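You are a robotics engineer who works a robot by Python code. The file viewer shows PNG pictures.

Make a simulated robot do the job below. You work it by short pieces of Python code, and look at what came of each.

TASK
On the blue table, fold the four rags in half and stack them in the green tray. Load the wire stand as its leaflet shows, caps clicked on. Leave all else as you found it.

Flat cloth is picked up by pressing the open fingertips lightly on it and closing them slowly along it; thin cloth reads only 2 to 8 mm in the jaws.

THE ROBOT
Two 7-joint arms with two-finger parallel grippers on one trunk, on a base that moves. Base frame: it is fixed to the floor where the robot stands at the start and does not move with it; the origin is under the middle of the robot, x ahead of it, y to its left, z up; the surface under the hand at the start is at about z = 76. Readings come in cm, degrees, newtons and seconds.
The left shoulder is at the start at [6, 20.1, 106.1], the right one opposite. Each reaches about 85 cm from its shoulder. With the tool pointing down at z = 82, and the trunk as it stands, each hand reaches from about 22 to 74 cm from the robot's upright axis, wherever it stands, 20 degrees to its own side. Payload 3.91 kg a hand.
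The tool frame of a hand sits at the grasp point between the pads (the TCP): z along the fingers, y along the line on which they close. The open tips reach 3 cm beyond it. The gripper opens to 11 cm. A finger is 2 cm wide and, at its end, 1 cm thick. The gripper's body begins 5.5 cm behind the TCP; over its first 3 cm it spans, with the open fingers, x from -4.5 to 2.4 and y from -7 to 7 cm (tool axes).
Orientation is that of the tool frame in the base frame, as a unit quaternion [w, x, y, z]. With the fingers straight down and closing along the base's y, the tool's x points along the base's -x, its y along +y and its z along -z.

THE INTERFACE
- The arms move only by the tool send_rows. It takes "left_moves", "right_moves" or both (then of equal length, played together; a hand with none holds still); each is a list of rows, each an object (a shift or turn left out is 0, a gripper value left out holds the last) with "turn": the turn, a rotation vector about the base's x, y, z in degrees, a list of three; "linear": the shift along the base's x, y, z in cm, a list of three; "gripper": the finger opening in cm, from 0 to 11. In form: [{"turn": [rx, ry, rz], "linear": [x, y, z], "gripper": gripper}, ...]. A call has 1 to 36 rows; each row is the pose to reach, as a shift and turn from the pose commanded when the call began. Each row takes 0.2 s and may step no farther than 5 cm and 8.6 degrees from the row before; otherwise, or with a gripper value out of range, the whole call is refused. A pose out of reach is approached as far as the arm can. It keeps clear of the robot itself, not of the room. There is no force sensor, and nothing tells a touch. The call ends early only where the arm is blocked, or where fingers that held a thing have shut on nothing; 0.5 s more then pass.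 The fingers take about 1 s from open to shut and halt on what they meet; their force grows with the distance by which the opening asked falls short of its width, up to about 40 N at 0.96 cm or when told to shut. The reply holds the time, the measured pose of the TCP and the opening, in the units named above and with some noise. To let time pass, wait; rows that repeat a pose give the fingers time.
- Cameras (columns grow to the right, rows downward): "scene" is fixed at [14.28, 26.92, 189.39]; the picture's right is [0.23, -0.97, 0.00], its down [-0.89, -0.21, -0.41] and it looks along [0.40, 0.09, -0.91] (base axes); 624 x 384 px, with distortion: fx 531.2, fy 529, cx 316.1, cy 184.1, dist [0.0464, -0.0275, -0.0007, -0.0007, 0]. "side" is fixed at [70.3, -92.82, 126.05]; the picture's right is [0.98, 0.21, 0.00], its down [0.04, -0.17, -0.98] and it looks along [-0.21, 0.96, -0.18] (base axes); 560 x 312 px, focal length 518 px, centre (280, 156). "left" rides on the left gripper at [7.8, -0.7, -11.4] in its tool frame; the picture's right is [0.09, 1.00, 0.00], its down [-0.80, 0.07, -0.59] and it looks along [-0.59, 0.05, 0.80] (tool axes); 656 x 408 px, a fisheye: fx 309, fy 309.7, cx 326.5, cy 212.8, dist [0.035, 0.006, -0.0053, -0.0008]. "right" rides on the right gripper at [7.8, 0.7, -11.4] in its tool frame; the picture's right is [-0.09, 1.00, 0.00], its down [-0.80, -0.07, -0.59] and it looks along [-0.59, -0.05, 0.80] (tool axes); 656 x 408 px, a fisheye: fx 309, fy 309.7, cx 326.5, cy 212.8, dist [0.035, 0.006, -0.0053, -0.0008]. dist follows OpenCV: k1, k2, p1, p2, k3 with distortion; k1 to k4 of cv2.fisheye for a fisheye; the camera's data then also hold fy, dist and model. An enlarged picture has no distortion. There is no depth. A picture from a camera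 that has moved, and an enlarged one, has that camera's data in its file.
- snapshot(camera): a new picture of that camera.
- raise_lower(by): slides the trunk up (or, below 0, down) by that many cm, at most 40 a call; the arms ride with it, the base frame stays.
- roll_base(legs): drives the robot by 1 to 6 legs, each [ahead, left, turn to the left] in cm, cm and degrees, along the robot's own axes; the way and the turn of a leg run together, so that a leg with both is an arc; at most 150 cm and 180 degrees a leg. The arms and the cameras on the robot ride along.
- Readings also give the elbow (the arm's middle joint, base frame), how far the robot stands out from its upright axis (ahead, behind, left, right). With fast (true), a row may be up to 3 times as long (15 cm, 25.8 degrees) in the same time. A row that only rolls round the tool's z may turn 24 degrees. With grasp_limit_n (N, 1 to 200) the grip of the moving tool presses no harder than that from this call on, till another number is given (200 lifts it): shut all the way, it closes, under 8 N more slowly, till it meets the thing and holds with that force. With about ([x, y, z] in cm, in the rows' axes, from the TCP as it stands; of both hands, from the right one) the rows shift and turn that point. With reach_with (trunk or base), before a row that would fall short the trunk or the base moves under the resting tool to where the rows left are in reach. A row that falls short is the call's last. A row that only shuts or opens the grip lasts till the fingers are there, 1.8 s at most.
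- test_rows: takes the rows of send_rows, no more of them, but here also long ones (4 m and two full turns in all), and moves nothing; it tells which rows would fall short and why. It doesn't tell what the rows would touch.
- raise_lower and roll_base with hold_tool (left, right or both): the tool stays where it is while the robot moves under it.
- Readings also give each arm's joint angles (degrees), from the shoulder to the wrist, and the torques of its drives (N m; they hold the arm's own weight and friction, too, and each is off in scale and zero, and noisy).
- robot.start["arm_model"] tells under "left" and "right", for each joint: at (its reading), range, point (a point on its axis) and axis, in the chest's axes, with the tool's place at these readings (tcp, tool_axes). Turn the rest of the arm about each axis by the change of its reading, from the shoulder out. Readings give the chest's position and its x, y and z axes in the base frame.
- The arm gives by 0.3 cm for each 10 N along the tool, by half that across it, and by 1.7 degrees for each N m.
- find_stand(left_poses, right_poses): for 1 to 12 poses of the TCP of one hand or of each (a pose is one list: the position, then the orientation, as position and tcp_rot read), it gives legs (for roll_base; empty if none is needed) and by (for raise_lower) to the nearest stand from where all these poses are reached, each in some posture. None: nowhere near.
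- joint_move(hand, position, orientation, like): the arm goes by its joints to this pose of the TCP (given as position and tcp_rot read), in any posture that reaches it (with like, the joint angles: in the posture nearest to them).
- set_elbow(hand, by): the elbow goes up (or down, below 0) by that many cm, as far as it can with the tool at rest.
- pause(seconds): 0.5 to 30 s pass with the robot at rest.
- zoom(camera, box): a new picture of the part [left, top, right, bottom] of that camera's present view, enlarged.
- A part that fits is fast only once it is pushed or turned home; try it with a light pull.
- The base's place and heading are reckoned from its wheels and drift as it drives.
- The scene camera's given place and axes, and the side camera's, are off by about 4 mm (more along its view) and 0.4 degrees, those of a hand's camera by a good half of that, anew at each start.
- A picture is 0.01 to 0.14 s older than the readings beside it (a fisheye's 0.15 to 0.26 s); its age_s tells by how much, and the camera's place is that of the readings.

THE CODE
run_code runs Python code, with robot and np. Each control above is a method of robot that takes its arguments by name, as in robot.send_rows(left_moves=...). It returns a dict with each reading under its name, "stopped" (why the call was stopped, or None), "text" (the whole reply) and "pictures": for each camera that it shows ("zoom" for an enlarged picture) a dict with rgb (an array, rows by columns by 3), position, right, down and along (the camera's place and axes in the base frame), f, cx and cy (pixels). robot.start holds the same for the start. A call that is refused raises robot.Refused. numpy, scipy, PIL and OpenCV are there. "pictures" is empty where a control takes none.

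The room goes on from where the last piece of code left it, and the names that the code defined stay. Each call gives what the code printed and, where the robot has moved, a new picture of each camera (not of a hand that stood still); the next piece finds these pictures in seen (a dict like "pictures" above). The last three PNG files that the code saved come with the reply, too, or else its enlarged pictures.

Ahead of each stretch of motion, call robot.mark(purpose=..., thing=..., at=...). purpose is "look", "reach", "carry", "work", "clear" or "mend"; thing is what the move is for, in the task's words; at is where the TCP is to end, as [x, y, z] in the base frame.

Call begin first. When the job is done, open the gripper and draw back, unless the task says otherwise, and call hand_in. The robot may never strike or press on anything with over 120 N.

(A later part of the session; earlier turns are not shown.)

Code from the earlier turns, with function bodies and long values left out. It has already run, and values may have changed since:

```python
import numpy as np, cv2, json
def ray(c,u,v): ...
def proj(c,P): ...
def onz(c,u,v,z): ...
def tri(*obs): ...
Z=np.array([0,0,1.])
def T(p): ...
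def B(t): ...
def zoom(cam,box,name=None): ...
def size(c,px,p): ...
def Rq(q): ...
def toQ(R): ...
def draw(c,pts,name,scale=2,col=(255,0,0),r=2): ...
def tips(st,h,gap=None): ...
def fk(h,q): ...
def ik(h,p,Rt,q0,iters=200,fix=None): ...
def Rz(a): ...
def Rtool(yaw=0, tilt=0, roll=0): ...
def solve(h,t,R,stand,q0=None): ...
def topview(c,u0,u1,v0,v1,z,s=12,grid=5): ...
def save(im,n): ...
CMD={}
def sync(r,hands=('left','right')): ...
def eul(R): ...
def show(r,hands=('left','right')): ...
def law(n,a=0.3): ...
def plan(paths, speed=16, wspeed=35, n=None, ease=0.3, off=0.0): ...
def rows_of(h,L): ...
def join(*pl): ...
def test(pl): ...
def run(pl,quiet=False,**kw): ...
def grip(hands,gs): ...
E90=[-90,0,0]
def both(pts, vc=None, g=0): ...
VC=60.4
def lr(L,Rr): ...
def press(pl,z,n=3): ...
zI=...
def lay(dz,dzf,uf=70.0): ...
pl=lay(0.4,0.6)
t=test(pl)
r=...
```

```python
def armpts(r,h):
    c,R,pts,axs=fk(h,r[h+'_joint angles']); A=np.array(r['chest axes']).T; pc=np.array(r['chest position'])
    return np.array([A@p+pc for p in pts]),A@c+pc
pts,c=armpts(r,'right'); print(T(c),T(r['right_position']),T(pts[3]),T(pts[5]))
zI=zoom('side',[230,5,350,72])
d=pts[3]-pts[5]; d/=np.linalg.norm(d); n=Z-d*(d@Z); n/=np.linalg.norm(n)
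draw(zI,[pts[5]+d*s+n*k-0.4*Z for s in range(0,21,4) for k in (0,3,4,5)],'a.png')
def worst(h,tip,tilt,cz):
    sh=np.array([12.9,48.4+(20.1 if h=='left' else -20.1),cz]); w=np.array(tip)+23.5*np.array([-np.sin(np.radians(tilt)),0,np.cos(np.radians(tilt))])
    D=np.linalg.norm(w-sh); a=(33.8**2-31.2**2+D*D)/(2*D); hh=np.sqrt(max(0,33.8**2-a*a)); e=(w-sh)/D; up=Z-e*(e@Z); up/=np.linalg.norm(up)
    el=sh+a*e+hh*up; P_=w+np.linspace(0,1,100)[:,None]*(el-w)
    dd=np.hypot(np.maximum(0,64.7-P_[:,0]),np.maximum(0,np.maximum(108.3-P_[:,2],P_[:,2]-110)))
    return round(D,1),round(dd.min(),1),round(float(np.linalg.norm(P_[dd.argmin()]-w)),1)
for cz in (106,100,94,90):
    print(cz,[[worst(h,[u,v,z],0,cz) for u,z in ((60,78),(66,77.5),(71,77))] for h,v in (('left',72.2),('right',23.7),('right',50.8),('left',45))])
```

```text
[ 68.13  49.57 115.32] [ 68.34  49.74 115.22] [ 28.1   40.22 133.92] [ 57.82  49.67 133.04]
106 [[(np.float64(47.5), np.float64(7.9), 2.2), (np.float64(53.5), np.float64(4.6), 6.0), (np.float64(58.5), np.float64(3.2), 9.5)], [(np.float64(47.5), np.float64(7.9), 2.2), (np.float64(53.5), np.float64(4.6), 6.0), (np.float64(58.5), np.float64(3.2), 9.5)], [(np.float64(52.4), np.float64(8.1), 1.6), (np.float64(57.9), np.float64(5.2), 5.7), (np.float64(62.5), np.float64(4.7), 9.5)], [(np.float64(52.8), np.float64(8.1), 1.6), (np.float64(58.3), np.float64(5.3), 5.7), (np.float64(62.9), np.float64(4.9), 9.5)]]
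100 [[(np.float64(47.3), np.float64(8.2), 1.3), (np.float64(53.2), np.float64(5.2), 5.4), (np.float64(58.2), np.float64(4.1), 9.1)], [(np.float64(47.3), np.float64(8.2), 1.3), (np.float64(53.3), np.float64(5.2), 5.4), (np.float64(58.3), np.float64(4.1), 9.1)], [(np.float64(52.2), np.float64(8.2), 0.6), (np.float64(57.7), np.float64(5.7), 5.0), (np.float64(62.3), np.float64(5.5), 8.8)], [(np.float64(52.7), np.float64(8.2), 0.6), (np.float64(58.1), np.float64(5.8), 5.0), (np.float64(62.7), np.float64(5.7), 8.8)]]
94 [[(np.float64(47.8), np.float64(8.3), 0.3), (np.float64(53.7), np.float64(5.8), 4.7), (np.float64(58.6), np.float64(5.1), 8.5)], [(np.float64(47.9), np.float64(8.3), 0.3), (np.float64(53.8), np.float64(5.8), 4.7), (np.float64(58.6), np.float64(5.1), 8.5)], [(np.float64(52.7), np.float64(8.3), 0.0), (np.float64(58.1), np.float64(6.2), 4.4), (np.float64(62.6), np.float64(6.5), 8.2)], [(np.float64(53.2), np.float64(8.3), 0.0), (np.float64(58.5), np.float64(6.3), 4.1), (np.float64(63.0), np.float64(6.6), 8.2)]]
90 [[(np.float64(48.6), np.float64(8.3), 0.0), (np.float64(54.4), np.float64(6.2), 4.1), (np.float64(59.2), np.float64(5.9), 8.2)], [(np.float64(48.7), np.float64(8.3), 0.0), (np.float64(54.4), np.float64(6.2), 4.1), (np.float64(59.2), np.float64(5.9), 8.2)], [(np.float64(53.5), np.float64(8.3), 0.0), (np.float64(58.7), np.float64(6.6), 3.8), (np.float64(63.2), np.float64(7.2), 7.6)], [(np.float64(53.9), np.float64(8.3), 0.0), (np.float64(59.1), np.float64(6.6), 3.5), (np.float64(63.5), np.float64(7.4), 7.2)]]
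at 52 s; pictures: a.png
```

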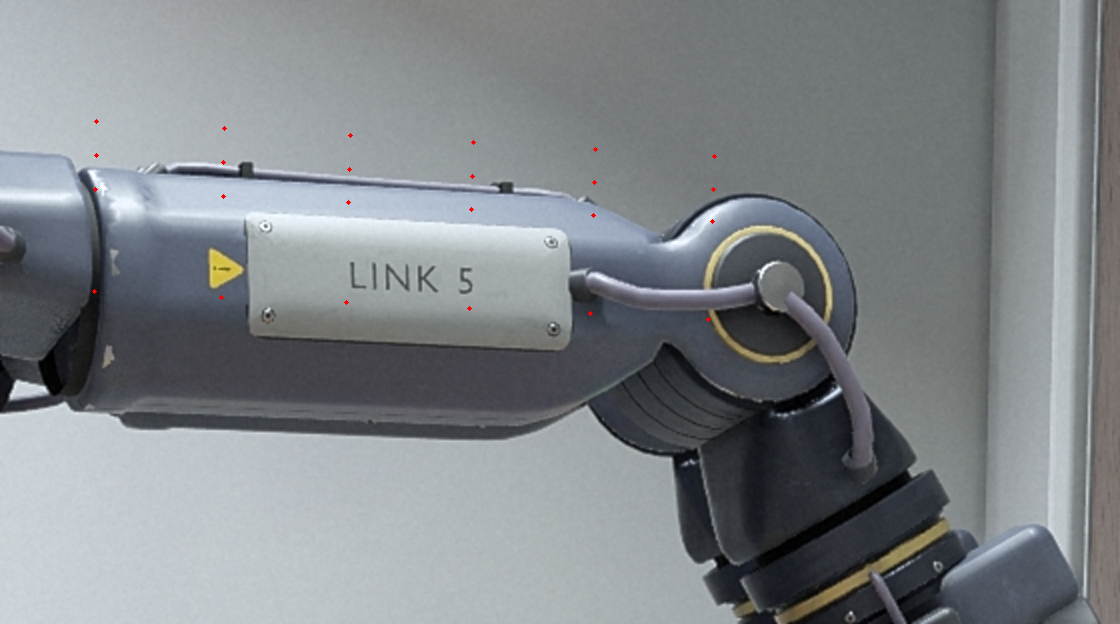

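```python
def release(dzf,uf,tail):
    p1=grip(['left','right'],[1.2,2.0,2.0])
    g0={h:CMD[h][2] for h in CMD}
    for h in CMD: CMD[h][2]=2.0
    p2=plan(both([(uf-1.4,VC,114.8+dzf,29,2.0),(65.0,VC,119.5+dzf,27,2.6)]+tail),off=3,speed=15)
    return join(p1,p2)
robot.mark(purpose='clear',thing='yellow rag',at=B([54,72.4,99]).tolist())
pl=release(0.6,70.0,[(56.5,61,115,17,3.6),(54,61.7,96,0,4.0)])
t=test(pl)
if 'every row' in t['text']:
    r=run(pl)
    robot.mark(purpose='reach',thing='orange rag',at=B([71,72.5,79]).tolist())
    r=robot.raise_lower(by=-16); show(r); sync(r)
    zI=zoom('scene',[0,20,220,150],'c.png')
```

```text
19 rows; every row is in reach
t 56.6 stopped None base [-4.44, 48.56, 13.8] chest [  7.07  48.45 106.03]
left [53.82 72.36 99.05] [-89.99   0.21  -0.27] gap 4.02 el [ 27.11  80.84 134.  ] 
   q [6.9, 26.0, 12.2, 96.5, -28.6, 62.4, -72.2] 
   tq [-5.32, -7.66, 0.29, -4.89, 0.12, 0.15, 0.08]
right [53.83 51.03 99.1 ] [-89.99   0.23  -0.11] gap 3.98 el [ 27.45  41.21 133.8 ] 
   q [-56.1, 50.1, -39.0, 84.1, 12.1, 62.9, 110.6] 
   tq [-4.87, -13.17, -1.39, -4.85, 0.02, -0.06, -0.03]
t 59.1 stopped None base [-4.44, 48.56, 13.8] chest [ 7.04 48.43 90.13]
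left [53.79 72.37 83.1 ] [-89.99   0.21  -0.27] gap 4.02 el [ 27.18  81.14 117.9 ] 
   q [8.0, 26.1, 13.7, 96.6, -29.3, 62.6, -71.6] 
   tq [-5.01, -7.67, 0.42, -4.7, 0.12, 0.06, 0.15]
right [53.81 51.   83.17] [-89.99   0.14  -0.18] gap 3.98 el [ 27.4   41.43 117.8 ] 
   q [-56.4, 50.4, -39.7, 84.0, 12.7, 63.1, 110.1] 
   tq [-4.82, -12.75, -1.54, -5.0, 0.1, -0.15, -0.04]
at 59 s; pictures: scene, right, left, side, c.png
```

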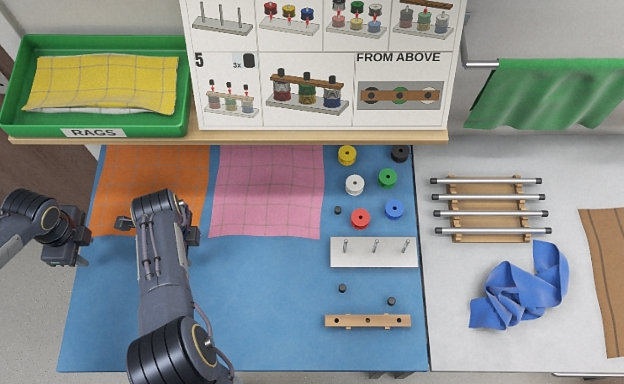

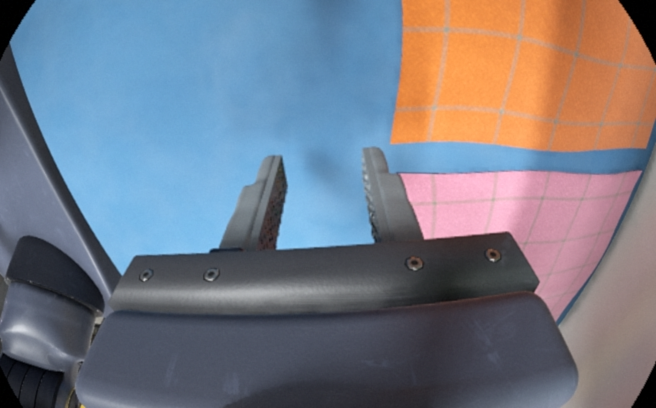

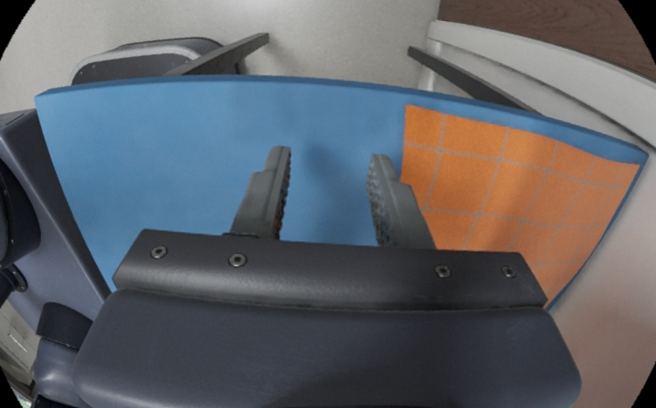

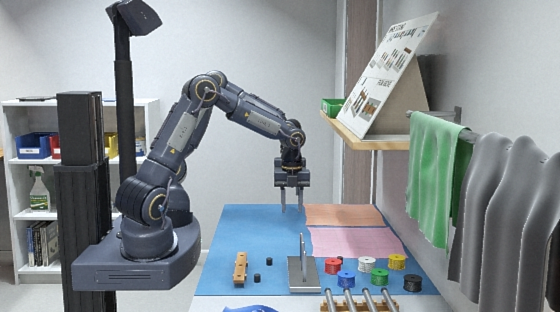

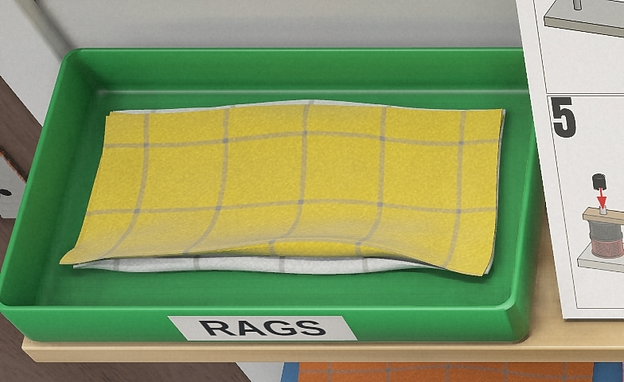

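```python
zoom('scene',[15,75,119,135],'a.png')
a=topview(seen['left'],54,87,62,80,76.15,s=20); b=topview(seen['right'],54,87,40,62,76.15,s=20)
save(np.hstack([a,b]),'b.png')
zoom('side',[305,85,365,125],'c.png');
```

```text
at 59 s; pictures: a.png, b.png, c.png
```

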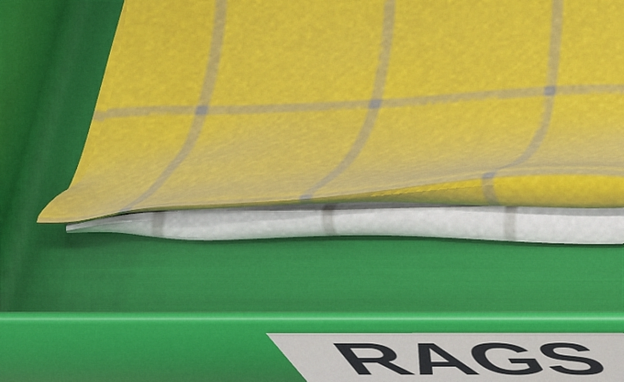

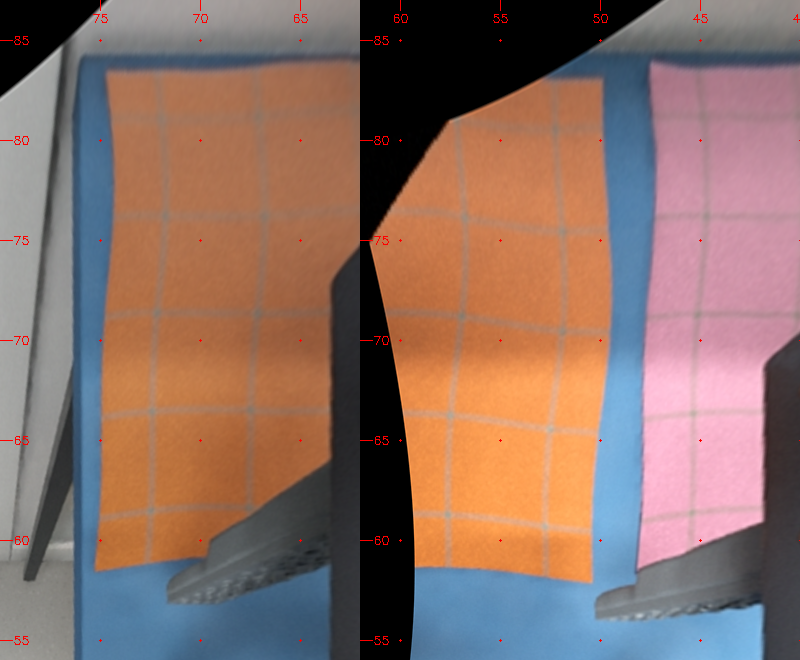

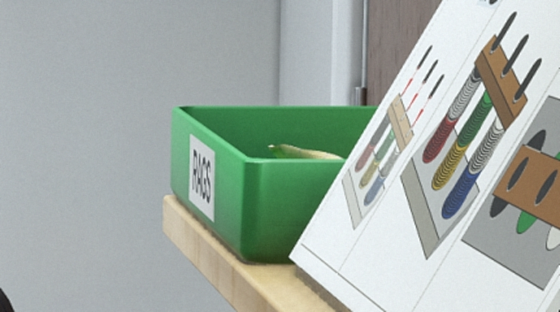

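```python
pl=plan(lr([([61,72.6,78.0],E90,4.0),([67.5,72.75,77.3],E90,4.0)],[([60.6,51.25,78.0],E90,4.0),([66.9,51.4,77.3],E90,4.0)]),off=3,speed=13)
r=run(pl)
def clear(r):
    for h in ('left','right'):
        pts,c=armpts(r,h); w=T(pts[5]); el=T(pts[3]); P_=w+np.linspace(0,1,100)[:,None]*(el-w)
        dd=np.hypot(np.maximum(0,64.7-P_[:,0]),np.maximum(0,np.maximum(108.3-P_[:,2],P_[:,2]-110)))
        print(h,'axis to shelf %.1f'%dd.min())
clear(r)
zoom('side',[270,95,390,175],'c.png');
```

```text
t 61.0 stopped None base [-4.44, 48.56, 13.8] chest [ 7.13 48.43 90.12]
left [67.55 72.74 80.26] [-89.99  -0.48   0.06] gap 4.02 el [ 38.1   78.67 109.9 ] 
   q [5.3, 49.7, 12.1, 61.0, -30.8, 73.8, -78.3] 
   tq [-7.0, -11.81, 0.92, -5.02, 0.05, 0.09, 0.22]
right [66.93 51.45 80.18] [-90.15  -0.14   0.18] gap 3.98 el [ 37.72  42.5  108.4 ] 
   q [-37.9, 68.4, -36.0, 48.5, 15.1, 75.9, 106.9] 
   tq [-7.18, -19.3, -0.84, -5.31, 0.02, -0.08, -0.01]
left axis to shelf 6.2
right axis to shelf 6.7
at 61 s; pictures: scene, right, left, side, c.png
```

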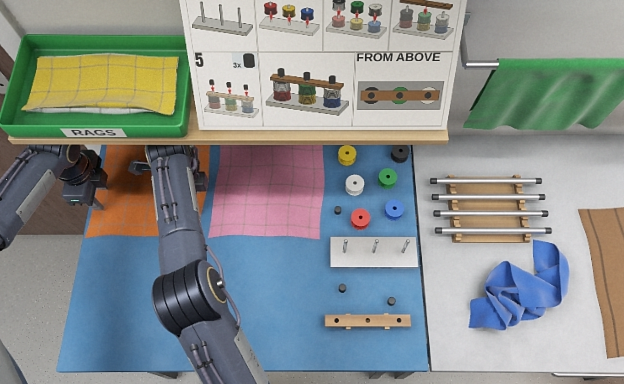

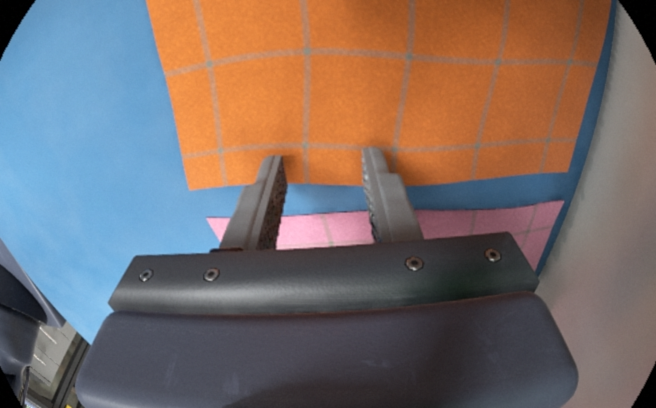

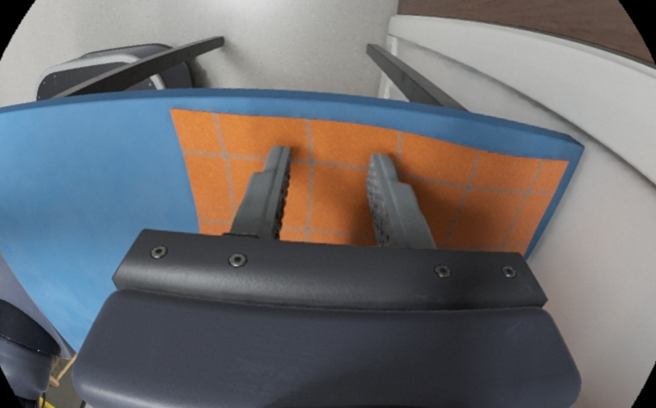

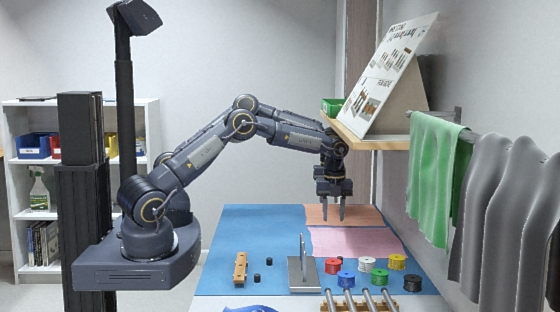

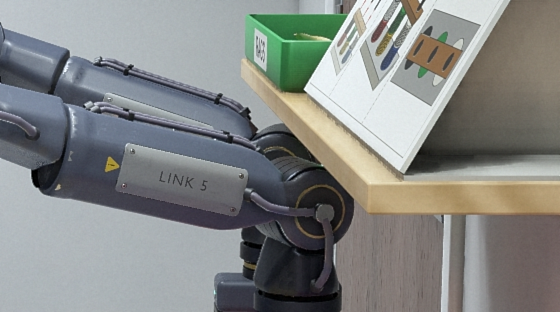

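```python
pl=press(plan(lr([([71.15,72.8,76.9],E90,4.0)],[([70.5,51.45,76.9],E90,4.0)]),off=3,speed=6),78.95)
t=test(pl)
if 'every row' in t['text']:
    r=run(pl); clear(r)
```

```text
7 rows; every row is in reach
t 62.8 stopped None base [-4.44, 48.56, 13.8] chest [ 7.07 48.41 90.15]
left [71.18 72.71 79.15] [-89.99  -0.23   0.11] gap 4.02 el [ 40.94  77.18 106.5 ] 
   q [4.4, 57.5, 11.8, 48.1, -30.9, 77.8, -81.2] 
   tq [-5.85, -10.31, -0.23, -3.99, -0.03, 0.07, 0.19]
right [70.52 51.46 79.16] [-90.15   0.02   0.16] gap 3.98 el [ 40.78  41.99 103.9 ] 
   q [-31.8, 75.7, -35.2, 32.8, 15.4, 82.2, 107.5] 
   tq [-5.61, -16.24, -0.74, -4.48, 0.05, -0.07, -0.04]
left axis to shelf 6.9
right axis to shelf 7.7
at 63 s; pictures: scene, right, left, side
```

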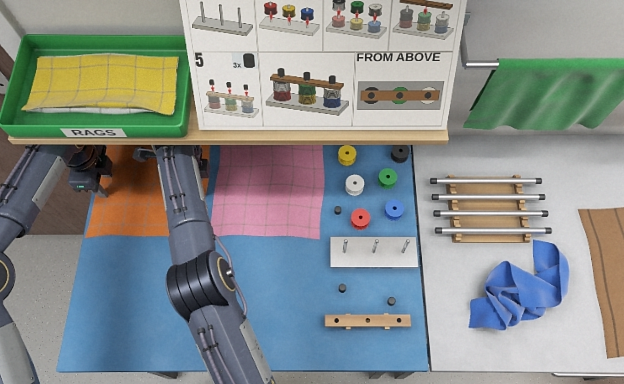

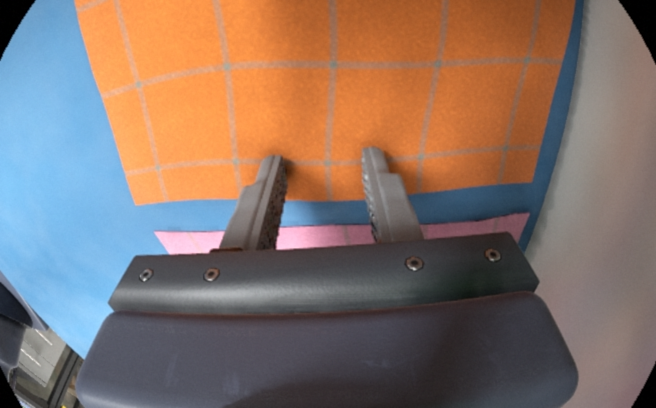

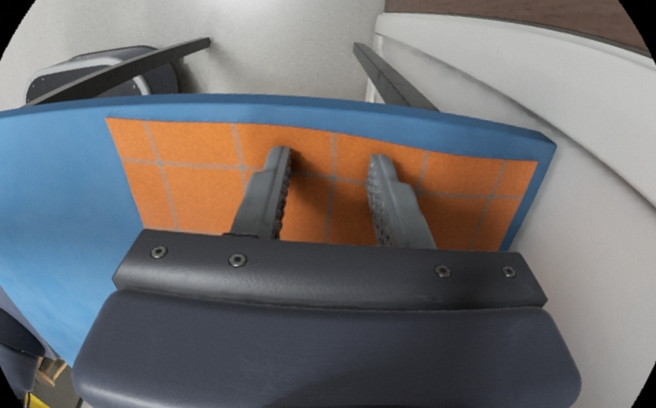

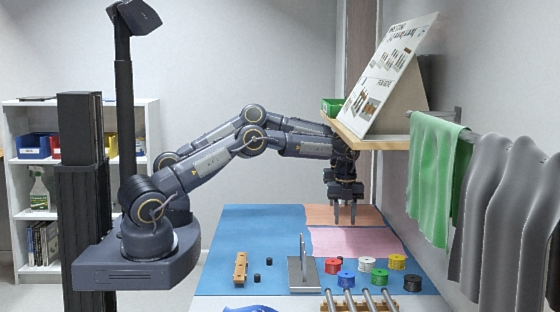

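```python
robot.mark(purpose='work',thing='orange rag: fold in half',at=B([54,72,92]).tolist())
r=run(grip(['left','right'],[3.5,3.0,2.5,2.0,1.5,1.0,0.5,0.0]),quiet=True)
print(r['left_finger_gap'],r['right_finger_gap'])
W=21.35
def outpath(vc,vend):
    d=both([(70.5,vc,77.5,5),(69,vc,81,22),(65.5,vc,86,32),(55,vend,90,33)])
    for i,s in enumerate((0.3,0.2,0.1)):
        d['left'][i][0][0]+=s; d['right'][i][0][0]-=s
    return plan(d,off=3,speed=12,wspeed=25)
pl=outpath(62.12,61.5)
for p,R,g in pl['left']: print(T(p-20.5*R[:,2])[[0,2]],end=' ')
t=test(pl)
if min(r['left_finger_gap'],r['right_finger_gap'])>0.12 and 'every row' in t['text']:
    r=run(pl)
    zI=zoom('side',[250,150,370,250],'c.png')
```

```text
0.22 0.22
[70.65 99.8 ] [ 69.42 100.57] [ 67.56 101.37] [ 65.27 101.92] [ 62.84 102.29] [ 60.46 102.77] [ 57.62 103.81] [ 54.6  105.15] [ 52.47 106.34] [ 50.49 107.41] [ 48.32 108.38] [ 46.11 109.1 ] [ 44.15 109.51] [ 42.78 109.67] [ 42.2  109.71] 15 rows; every row is in reach
t 70.2 stopped None base [-4.44, 48.56, 13.8] chest [ 6.97 48.43 90.12]
left [53.38 72.09 92.44] [-90.19  32.46  -0.27] gap 0.22 el [ 14.65  80.28 121.8 ] 
   q [3.5, 3.7, 11.4, 113.4, -36.9, 36.9, -64.3] 
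   tq [-3.21, -3.84, 0.04, -6.27, -0.26, -0.12, 0.19]
right [53.35 50.82 92.46] [-89.99  32.83   0.09] gap 0.22 el [ 15.09  40.63 121.6 ] 
   q [-84.7, 41.6, -60.2, 100.6, 1.4, 37.9, 121.7] 
   tq [-2.54, -9.18, -3.0, -5.78, -0.43, -0.45, 0.06]
at 70 s; pictures: scene, right, left, side, c.png
```

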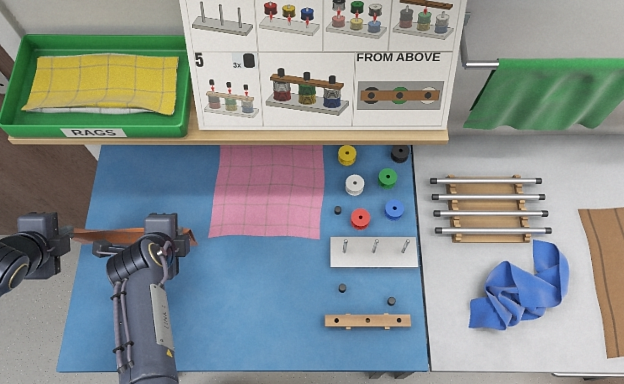

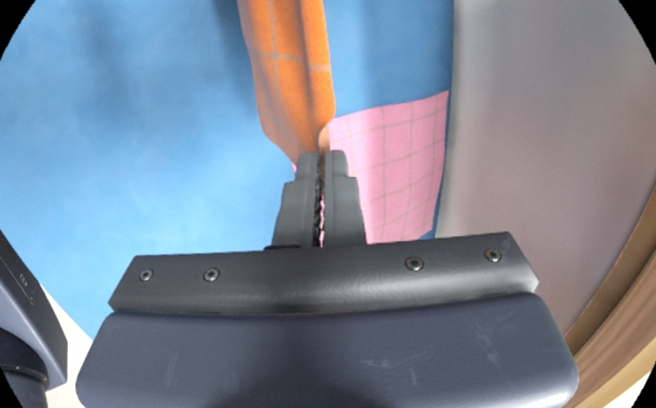

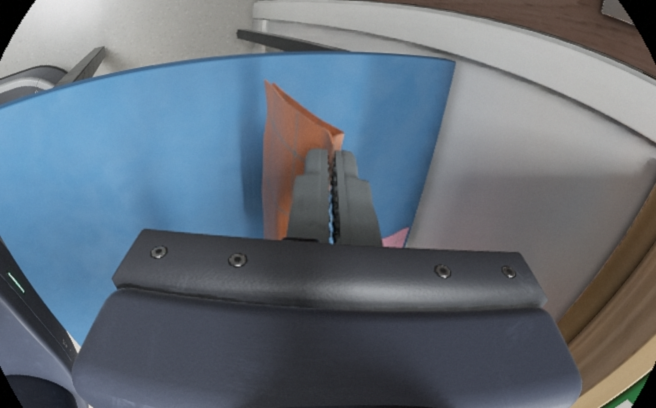

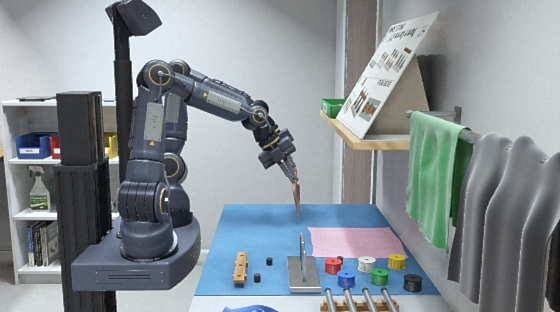

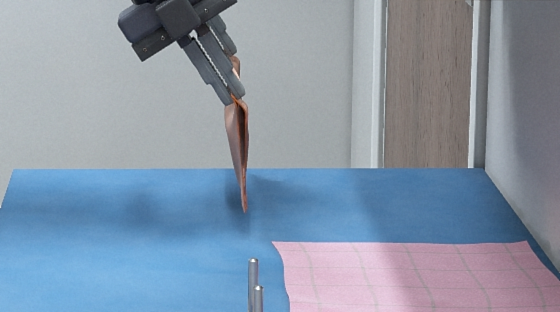

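```python
robot.mark(purpose='carry',thing='orange rag to the green tray',at=B([68,71,116]).tolist())
r=robot.raise_lower(by=16)
for h in CMD: CMD[h][0]=CMD[h][0]+np.array([0,0,16.])
show(r); print([T(CMD[h][0]) for h in CMD])
pl=plan(both([(56,61,119,40),(60.5,60.6,127,46),(71,VC,128,50),(80,VC,124.6,50)]),off=3,speed=18)
t=test(pl)
if 'every row' in t['text']:
    r=run(pl)
    za=zoom('left',[150,20,370,200],'a.png'); zb=zoom('right',[150,20,370,200],'b.png')
```

```text
t 72.8 stopped None base [-4.44, 48.56, 13.8] chest [  6.99  48.44 106.03]
left [ 53.43  72.14 108.41] [-90.12  32.85   0.22] gap 0.22 el [ 14.55  80.3  137.7 ] 
   q [2.8, 3.6, 10.8, 113.6, -37.8, 36.7, -63.6] 
   tq [-3.46, -4.28, -0.08, -6.08, -0.14, -0.13, 0.15]
right [ 53.42  50.9  108.34] [-89.99  32.83   0.09] gap 0.22 el [ 15.04  40.84 137.4 ] 
   q [-84.7, 41.9, -60.4, 100.5, 1.8, 38.0, 121.4] 
   tq [-3.29, -9.11, -2.94, -5.9, -0.45, -0.46, 0.07]
[array([ 53.37,  72.17, 108.52]), array([ 53.37,  50.83, 108.52])]
15 rows; every row is in reach
t 76.4 stopped None base [-4.44, 48.56, 13.8] chest [  7.15  48.43 106.04]
left [ 77.73  71.04 126.47] [-90.12  49.71   0.27] gap 0.22 el [ 31.99  76.72 132.5 ] 
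   q [-4.7, 35.4, 15.3, 46.5, -39.5, 55.0, -76.8] 
   tq [-6.27, -9.62, -0.03, -6.37, -0.34, -0.46, 0.13]
right [ 77.78  49.76 126.45] [-90.06  49.75   0.02] gap 0.22 el [ 33.49  41.13 129.8 ] 
   q [-44.2, 57.8, -51.9, 29.0, 8.8, 60.8, 108.2] 
   tq [-5.72, -16.9, -2.01, -5.74, -0.47, -1.0, -0.02]
at 77 s; pictures: scene, right, left, side, a.png, b.png
```

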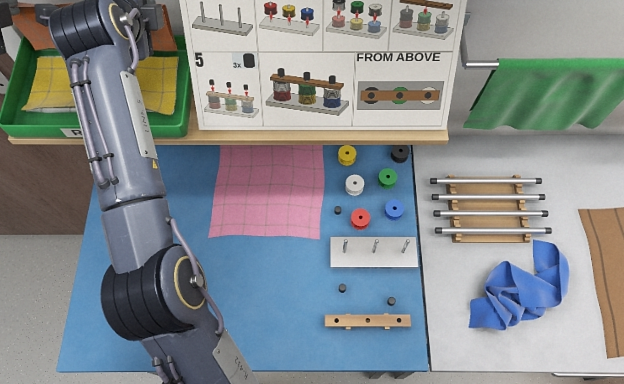

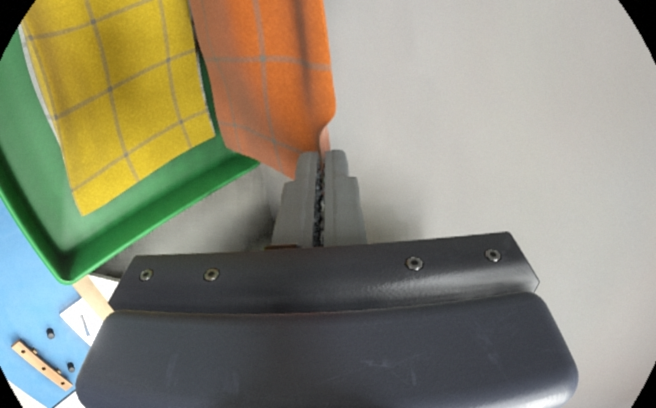

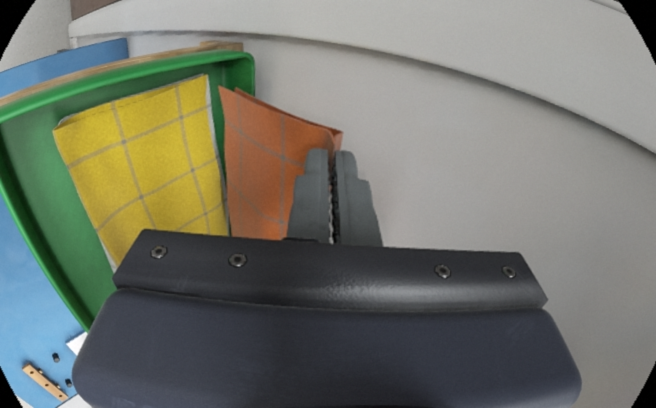

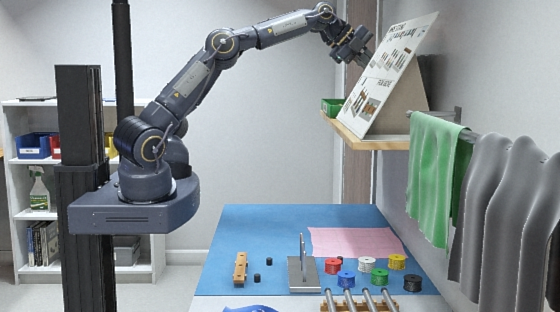

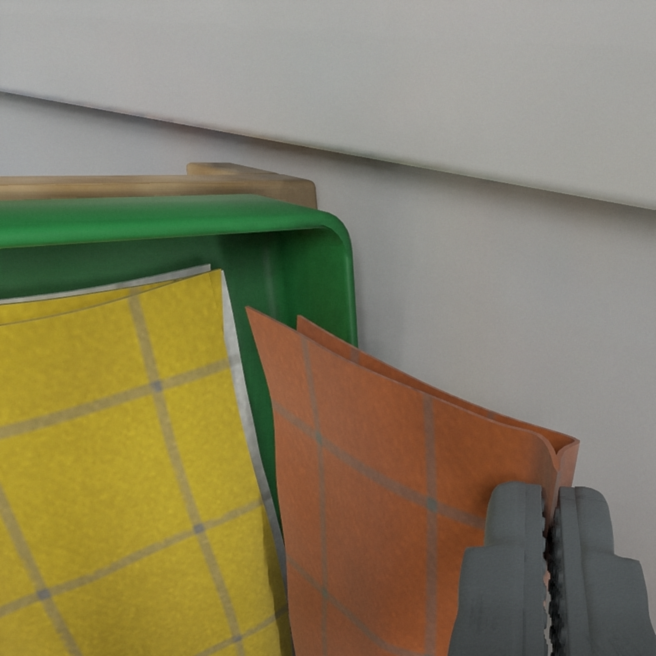

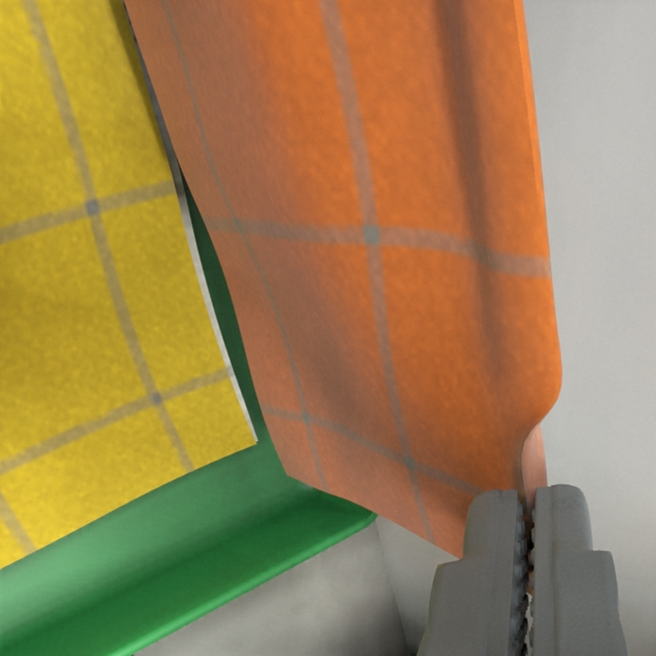

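```python
pl=plan(both([(80.3,VC,123,50),(80.2,VC,122.0,50),(77.9,VC,121.0,49),(74.6,VC,118.3,45),(71.4,VC,115.5,38),(68.9,VC,113.5,32)]),off=3,speed=7,ease=0.15)
t=test(pl)
if 'every row' in t['text']:
    r=run(pl)
    za=zoom('left',[150,20,440,240],'a.png'); zb=zoom('right',[150,0,470,240],'b.png');
```

```text
16 rows; every row is in reach
t 80.3 stopped None base [-4.44, 48.56, 13.8] chest [  7.1   48.44 106.  ]
left [ 67.4   71.01 115.95] [-90.13  31.82  -0.01] gap 0.22 el [ 26.37  79.47 134.9 ] 
   q [0.9, 24.3, 16.4, 74.7, -36.2, 57.0, -70.8] 
   tq [-5.19, -8.27, 0.45, -5.96, -0.15, -0.21, 0.15]
right [ 67.37  49.82 115.94] [-89.77  31.96   0.08] gap 0.22 el [ 26.22  41.2  134.4 ] 
   q [-58.5, 48.7, -51.7, 63.2, 7.2, 57.5, 108.6] 
   tq [-5.19, -13.38, -2.48, -6.31, -0.31, -0.65, 0.01]
at 80 s; pictures: scene, right, left, side, a.png, b.png
```

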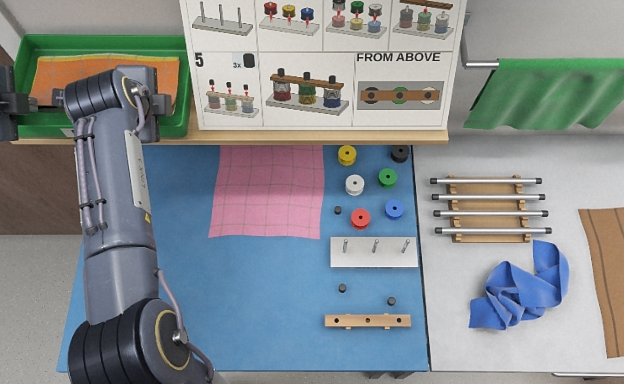

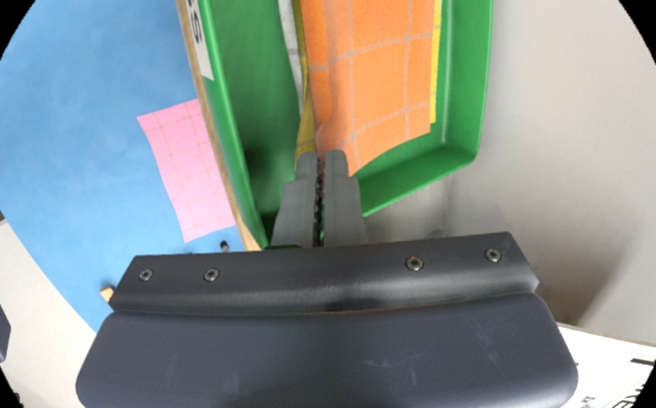

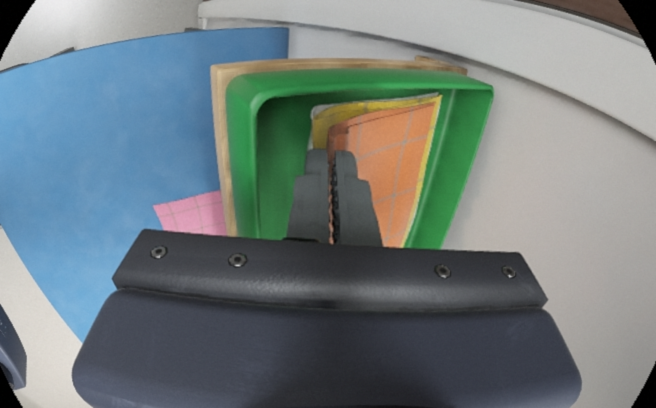

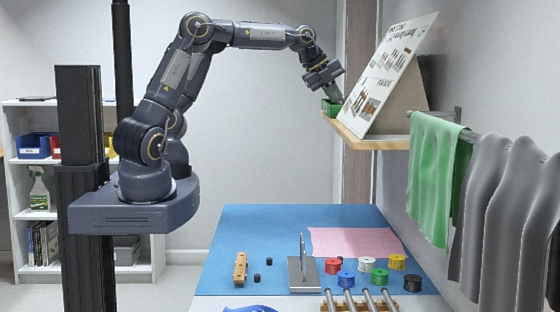

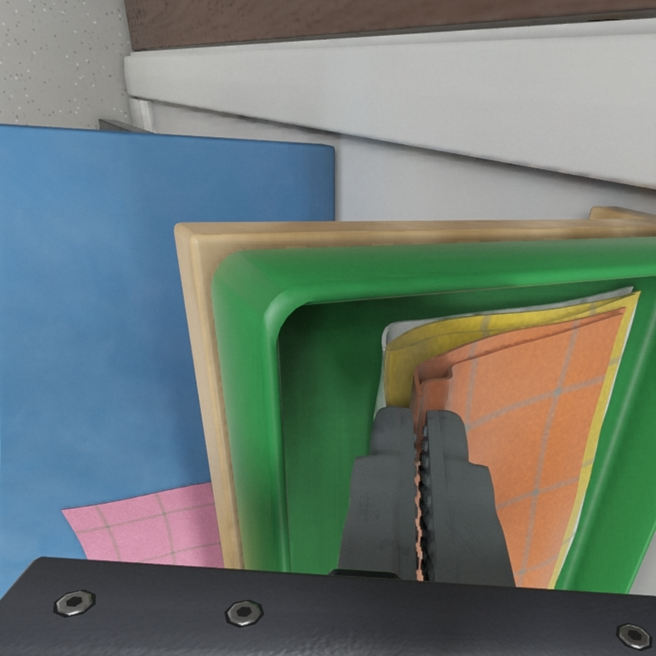

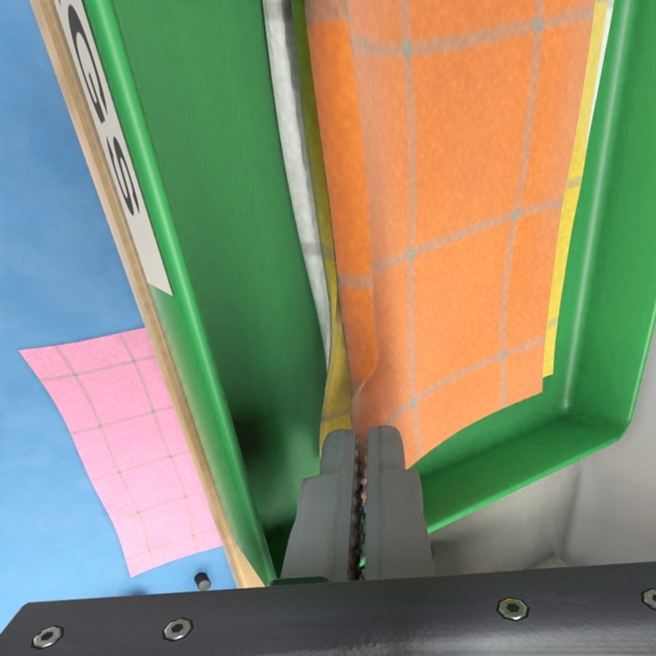

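```python
W=21.95
pl=plan(both([(68.5,VC,113.3,33)]),off=3,n=3)
r=run(pl)
za=zoom('left',[150,20,440,240],'a.png'); zb=zoom('right',[150,0,470,240],'b.png');
```

```text
t 81.4 stopped None base [-4.44, 48.56, 13.8] chest [  7.07  48.44 106.  ]
left [ 66.87  71.17 115.76] [-89.92  32.92   0.01] gap 0.22 el [ 25.6   79.66 135.2 ] 
   q [1.3, 22.8, 16.1, 77.3, -36.5, 54.7, -70.0] 
   tq [-3.26, -8.41, -0.36, -6.55, -0.73, -0.05, 0.26]
right [ 66.83  49.61 115.75] [-89.62  32.79   0.46] gap 0.22 el [ 25.44  40.97 134.8 ] 
   q [-59.9, 47.6, -52.2, 66.1, 6.8, 55.2, 108.8] 
   tq [-3.68, -13.18, -3.3, -5.71, -0.78, -0.32, 0.07]
at 81 s; pictures: scene, right, left, side, a.png, b.png
```

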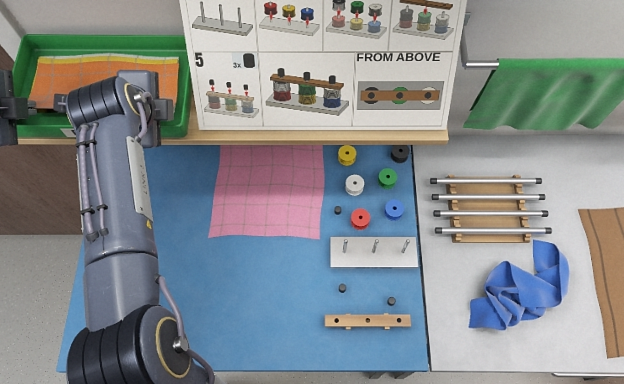

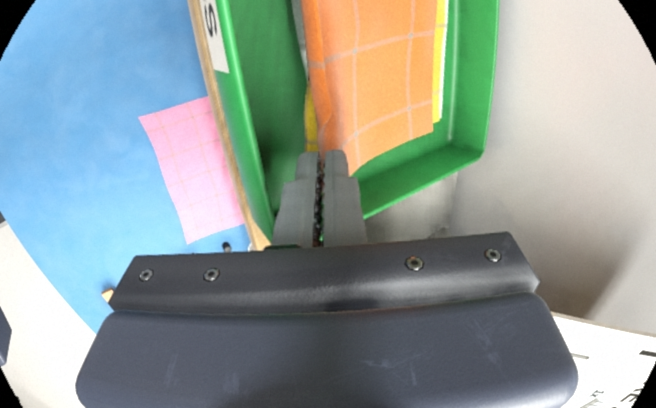

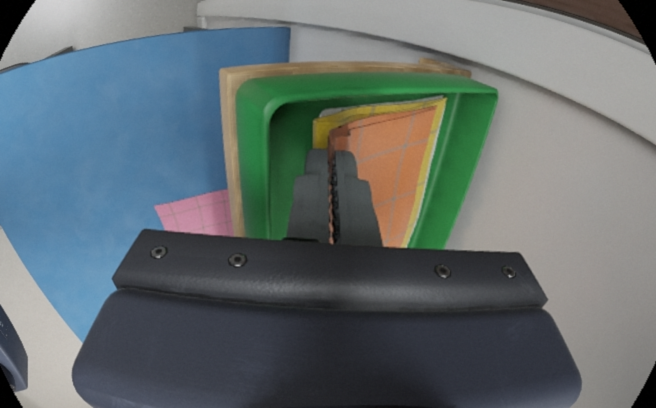

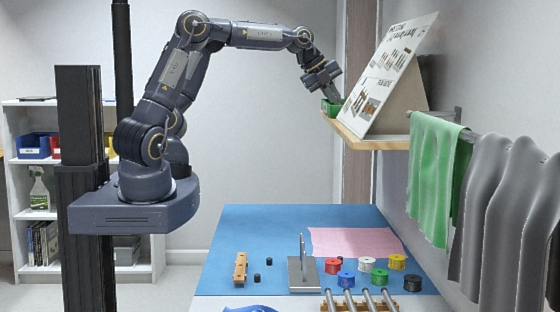

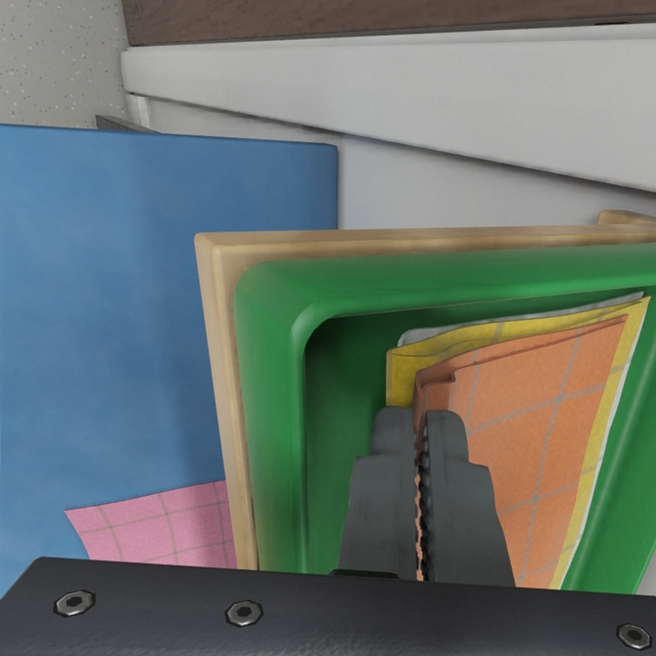

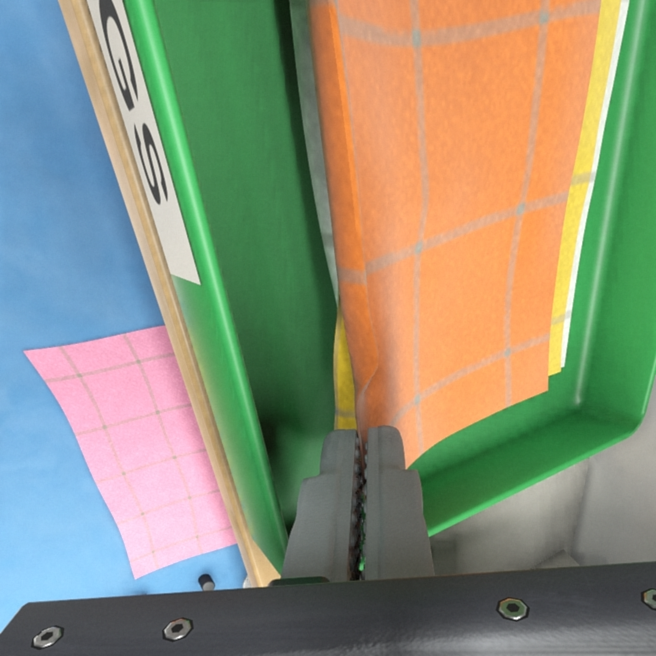

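```python
def release2(uf,zf,tl,tail):
    p1=grip(['left','right'],[1.2,1.5,1.5])
    for h in CMD: CMD[h][2]=1.5
    p2=plan(both([(uf-0.9,VC,zf+3.0,tl,1.5),(uf-4,VC,zf+7.0,28,2.4)]+tail),off=3,speed=15)
    return join(p1,p2)
robot.mark(purpose='clear',thing='orange rag',at=B([54,45.6,99]).tolist())
W=21.55
pl=release2(68.5,113.3,33,[(56,54,116,18,3.4),(53.5,40,104,6,4.0),(54,35.0,96,0,4.0)])
t=test(pl)
if 'every row' in t['text']:
    r=run(pl)
    robot.mark(purpose='reach',thing='pink rag',at=B([71.3,45.6,79]).tolist())
    r=robot.raise_lower(by=-16); show(r)
    for h in CMD: CMD[h][0]=CMD[h][0]+np.array([0,0,-16.])
    zI=zoom('scene',[0,20,220,150],'c.png')
    zoom('side',[305,85,365,125],'a.png');
    Lc=robot.snapshot(camera='left')['pictures']['left']; Rc_=robot.snapshot(camera='right')['pictures']['right']
    a=topview(Lc,54,87,35,53,76.15,s=20); b=topview(Rc_,54,87,13,35,76.15,s=20)
    save(np.hstack([a,b]),'b.png')
```

```text
23 rows; every row is in reach
t 87.4 stopped None base [-4.44, 48.56, 13.8] chest [  7.1   48.32 106.03]
left [54.13 45.71 99.01] [-89.9    0.04   0.32] gap 3.86 el [ 35.68  68.35 130.8 ] 
   q [-21.3, 47.0, 19.0, 81.9, -32.5, 69.2, -38.6] 
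   tq [-5.89, -9.37, 0.82, -4.75, 0.05, 0.17, 0.11]
right [54.02 24.3  98.85] [-89.9    0.04   0.32] gap 3.9 el [ 28.03  29.68 136.3 ] 
   q [-37.6, 33.9, -52.5, 97.4, 8.1, 57.1, 77.7] 
   tq [-4.95, -9.42, -0.66, -4.73, -0.06, -0.06, 0.02]
t 89.9 stopped None base [-4.44, 48.56, 13.8] chest [ 7.06 48.32 90.01]
left [54.04 45.73 83.06] [-89.9    0.04   0.32] gap 3.86 el [ 35.75  68.64 114.6 ] 
   q [-20.4, 47.1, 20.4, 82.0, -33.5, 69.7, -37.9] 
   tq [-5.87, -9.21, 0.47, -4.49, 0.03, 0.11, 0.14]
right [54.06 24.33 83.  ] [-89.9    0.04   0.32] gap 3.9 el [ 28.05  30.19 120.3 ] 
   q [-38.6, 34.5, -54.0, 97.1, 9.3, 57.5, 76.8] 
   tq [-4.35, -8.48, -1.08, -4.4, 0.1, -0.17, -0.01]
at 90 s; pictures: scene, right, left, side, c.png, a.png, b.png
```

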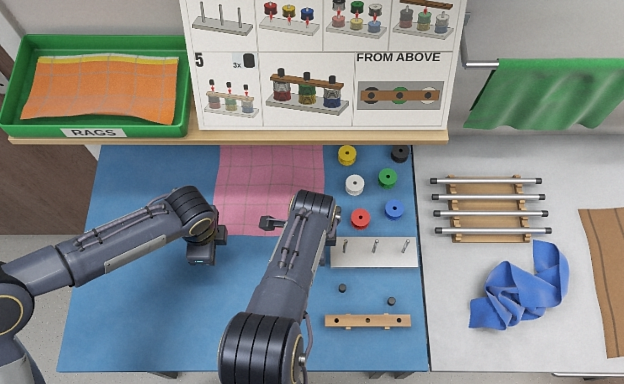

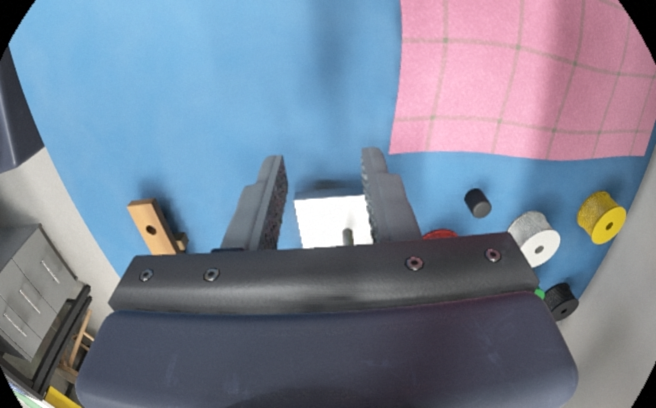

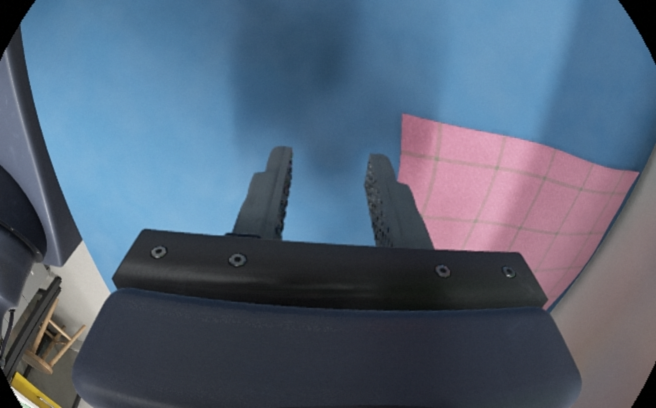

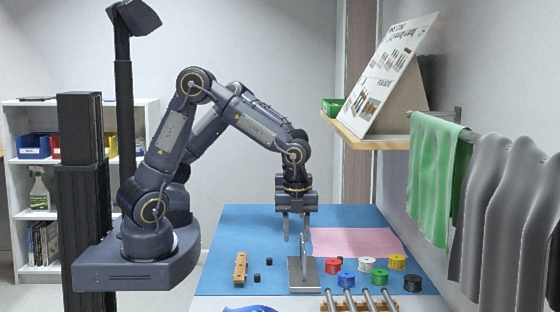

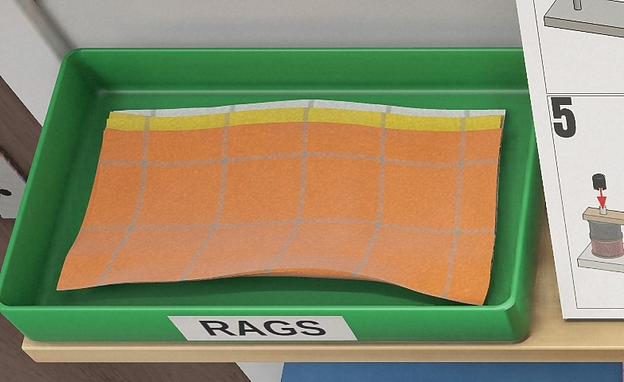

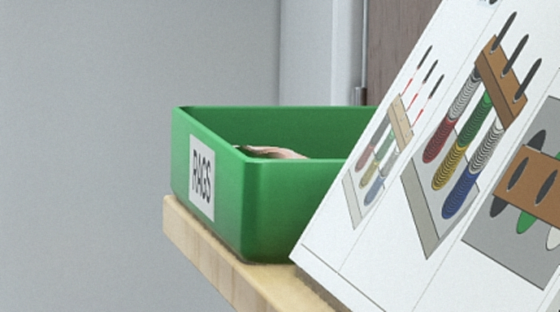

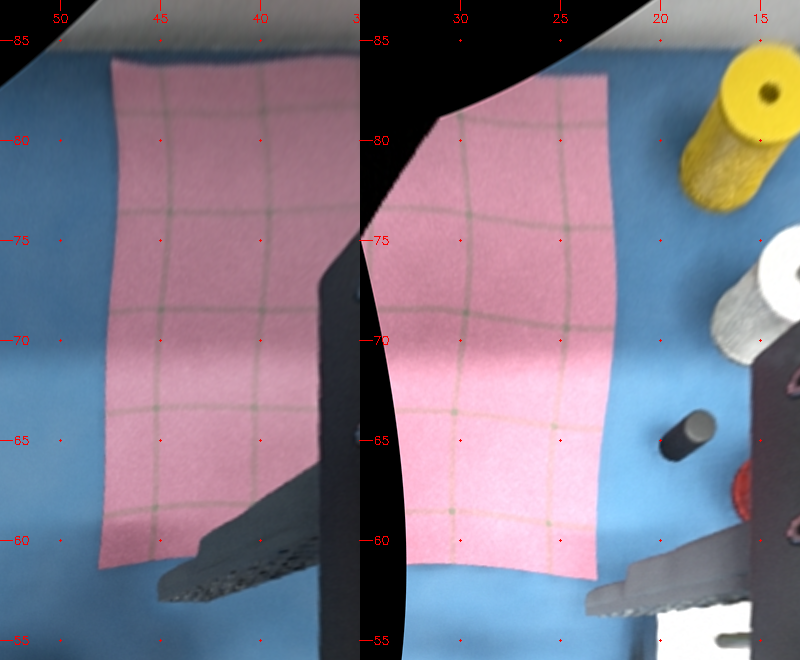

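```python
pl=press(plan(lr([([61,45.6,78.0],E90,4.0),([67.5,45.55,77.3],E90,4.0),([71.3,45.5,76.9],E90,4.0)],[([60.6,24.3,78.1],E90,4.0),([66.9,24.25,77.3],E90,4.0),([70.6,24.2,76.9],E90,4.0)]),off=3,speed=12),78.95)
t=test(pl)
if 'every row' in t['text']:
    r=run(pl); clear(r)
```

```text
13 rows; every row is in reach
t 92.6 stopped None base [-4.44, 48.56, 13.8] chest [ 7.1  48.32 90.04]
left [71.45 45.49 79.16] [-89.9   -0.03   0.41] gap 3.86 el [ 43.73  60.2  100.2 ] 
   q [-20.8, 78.9, 17.1, 22.2, -35.1, 89.4, -61.7] 
   tq [-7.99, -11.82, -0.55, -4.27, 0.36, 0.33, 0.18]
right [70.71 24.23 79.16] [-89.99   0.02   0.16] gap 3.9 el [ 41.16  30.49 108.8 ] 
   q [-16.1, 59.9, -43.5, 52.6, 17.8, 73.3, 77.7] 
   tq [-6.98, -13.94, -0.8, -4.1, 0.27, -0.26, 0.06]
left axis to shelf 8.4
right axis to shelf 6.5
at 93 s; pictures: scene, right, left, side
```

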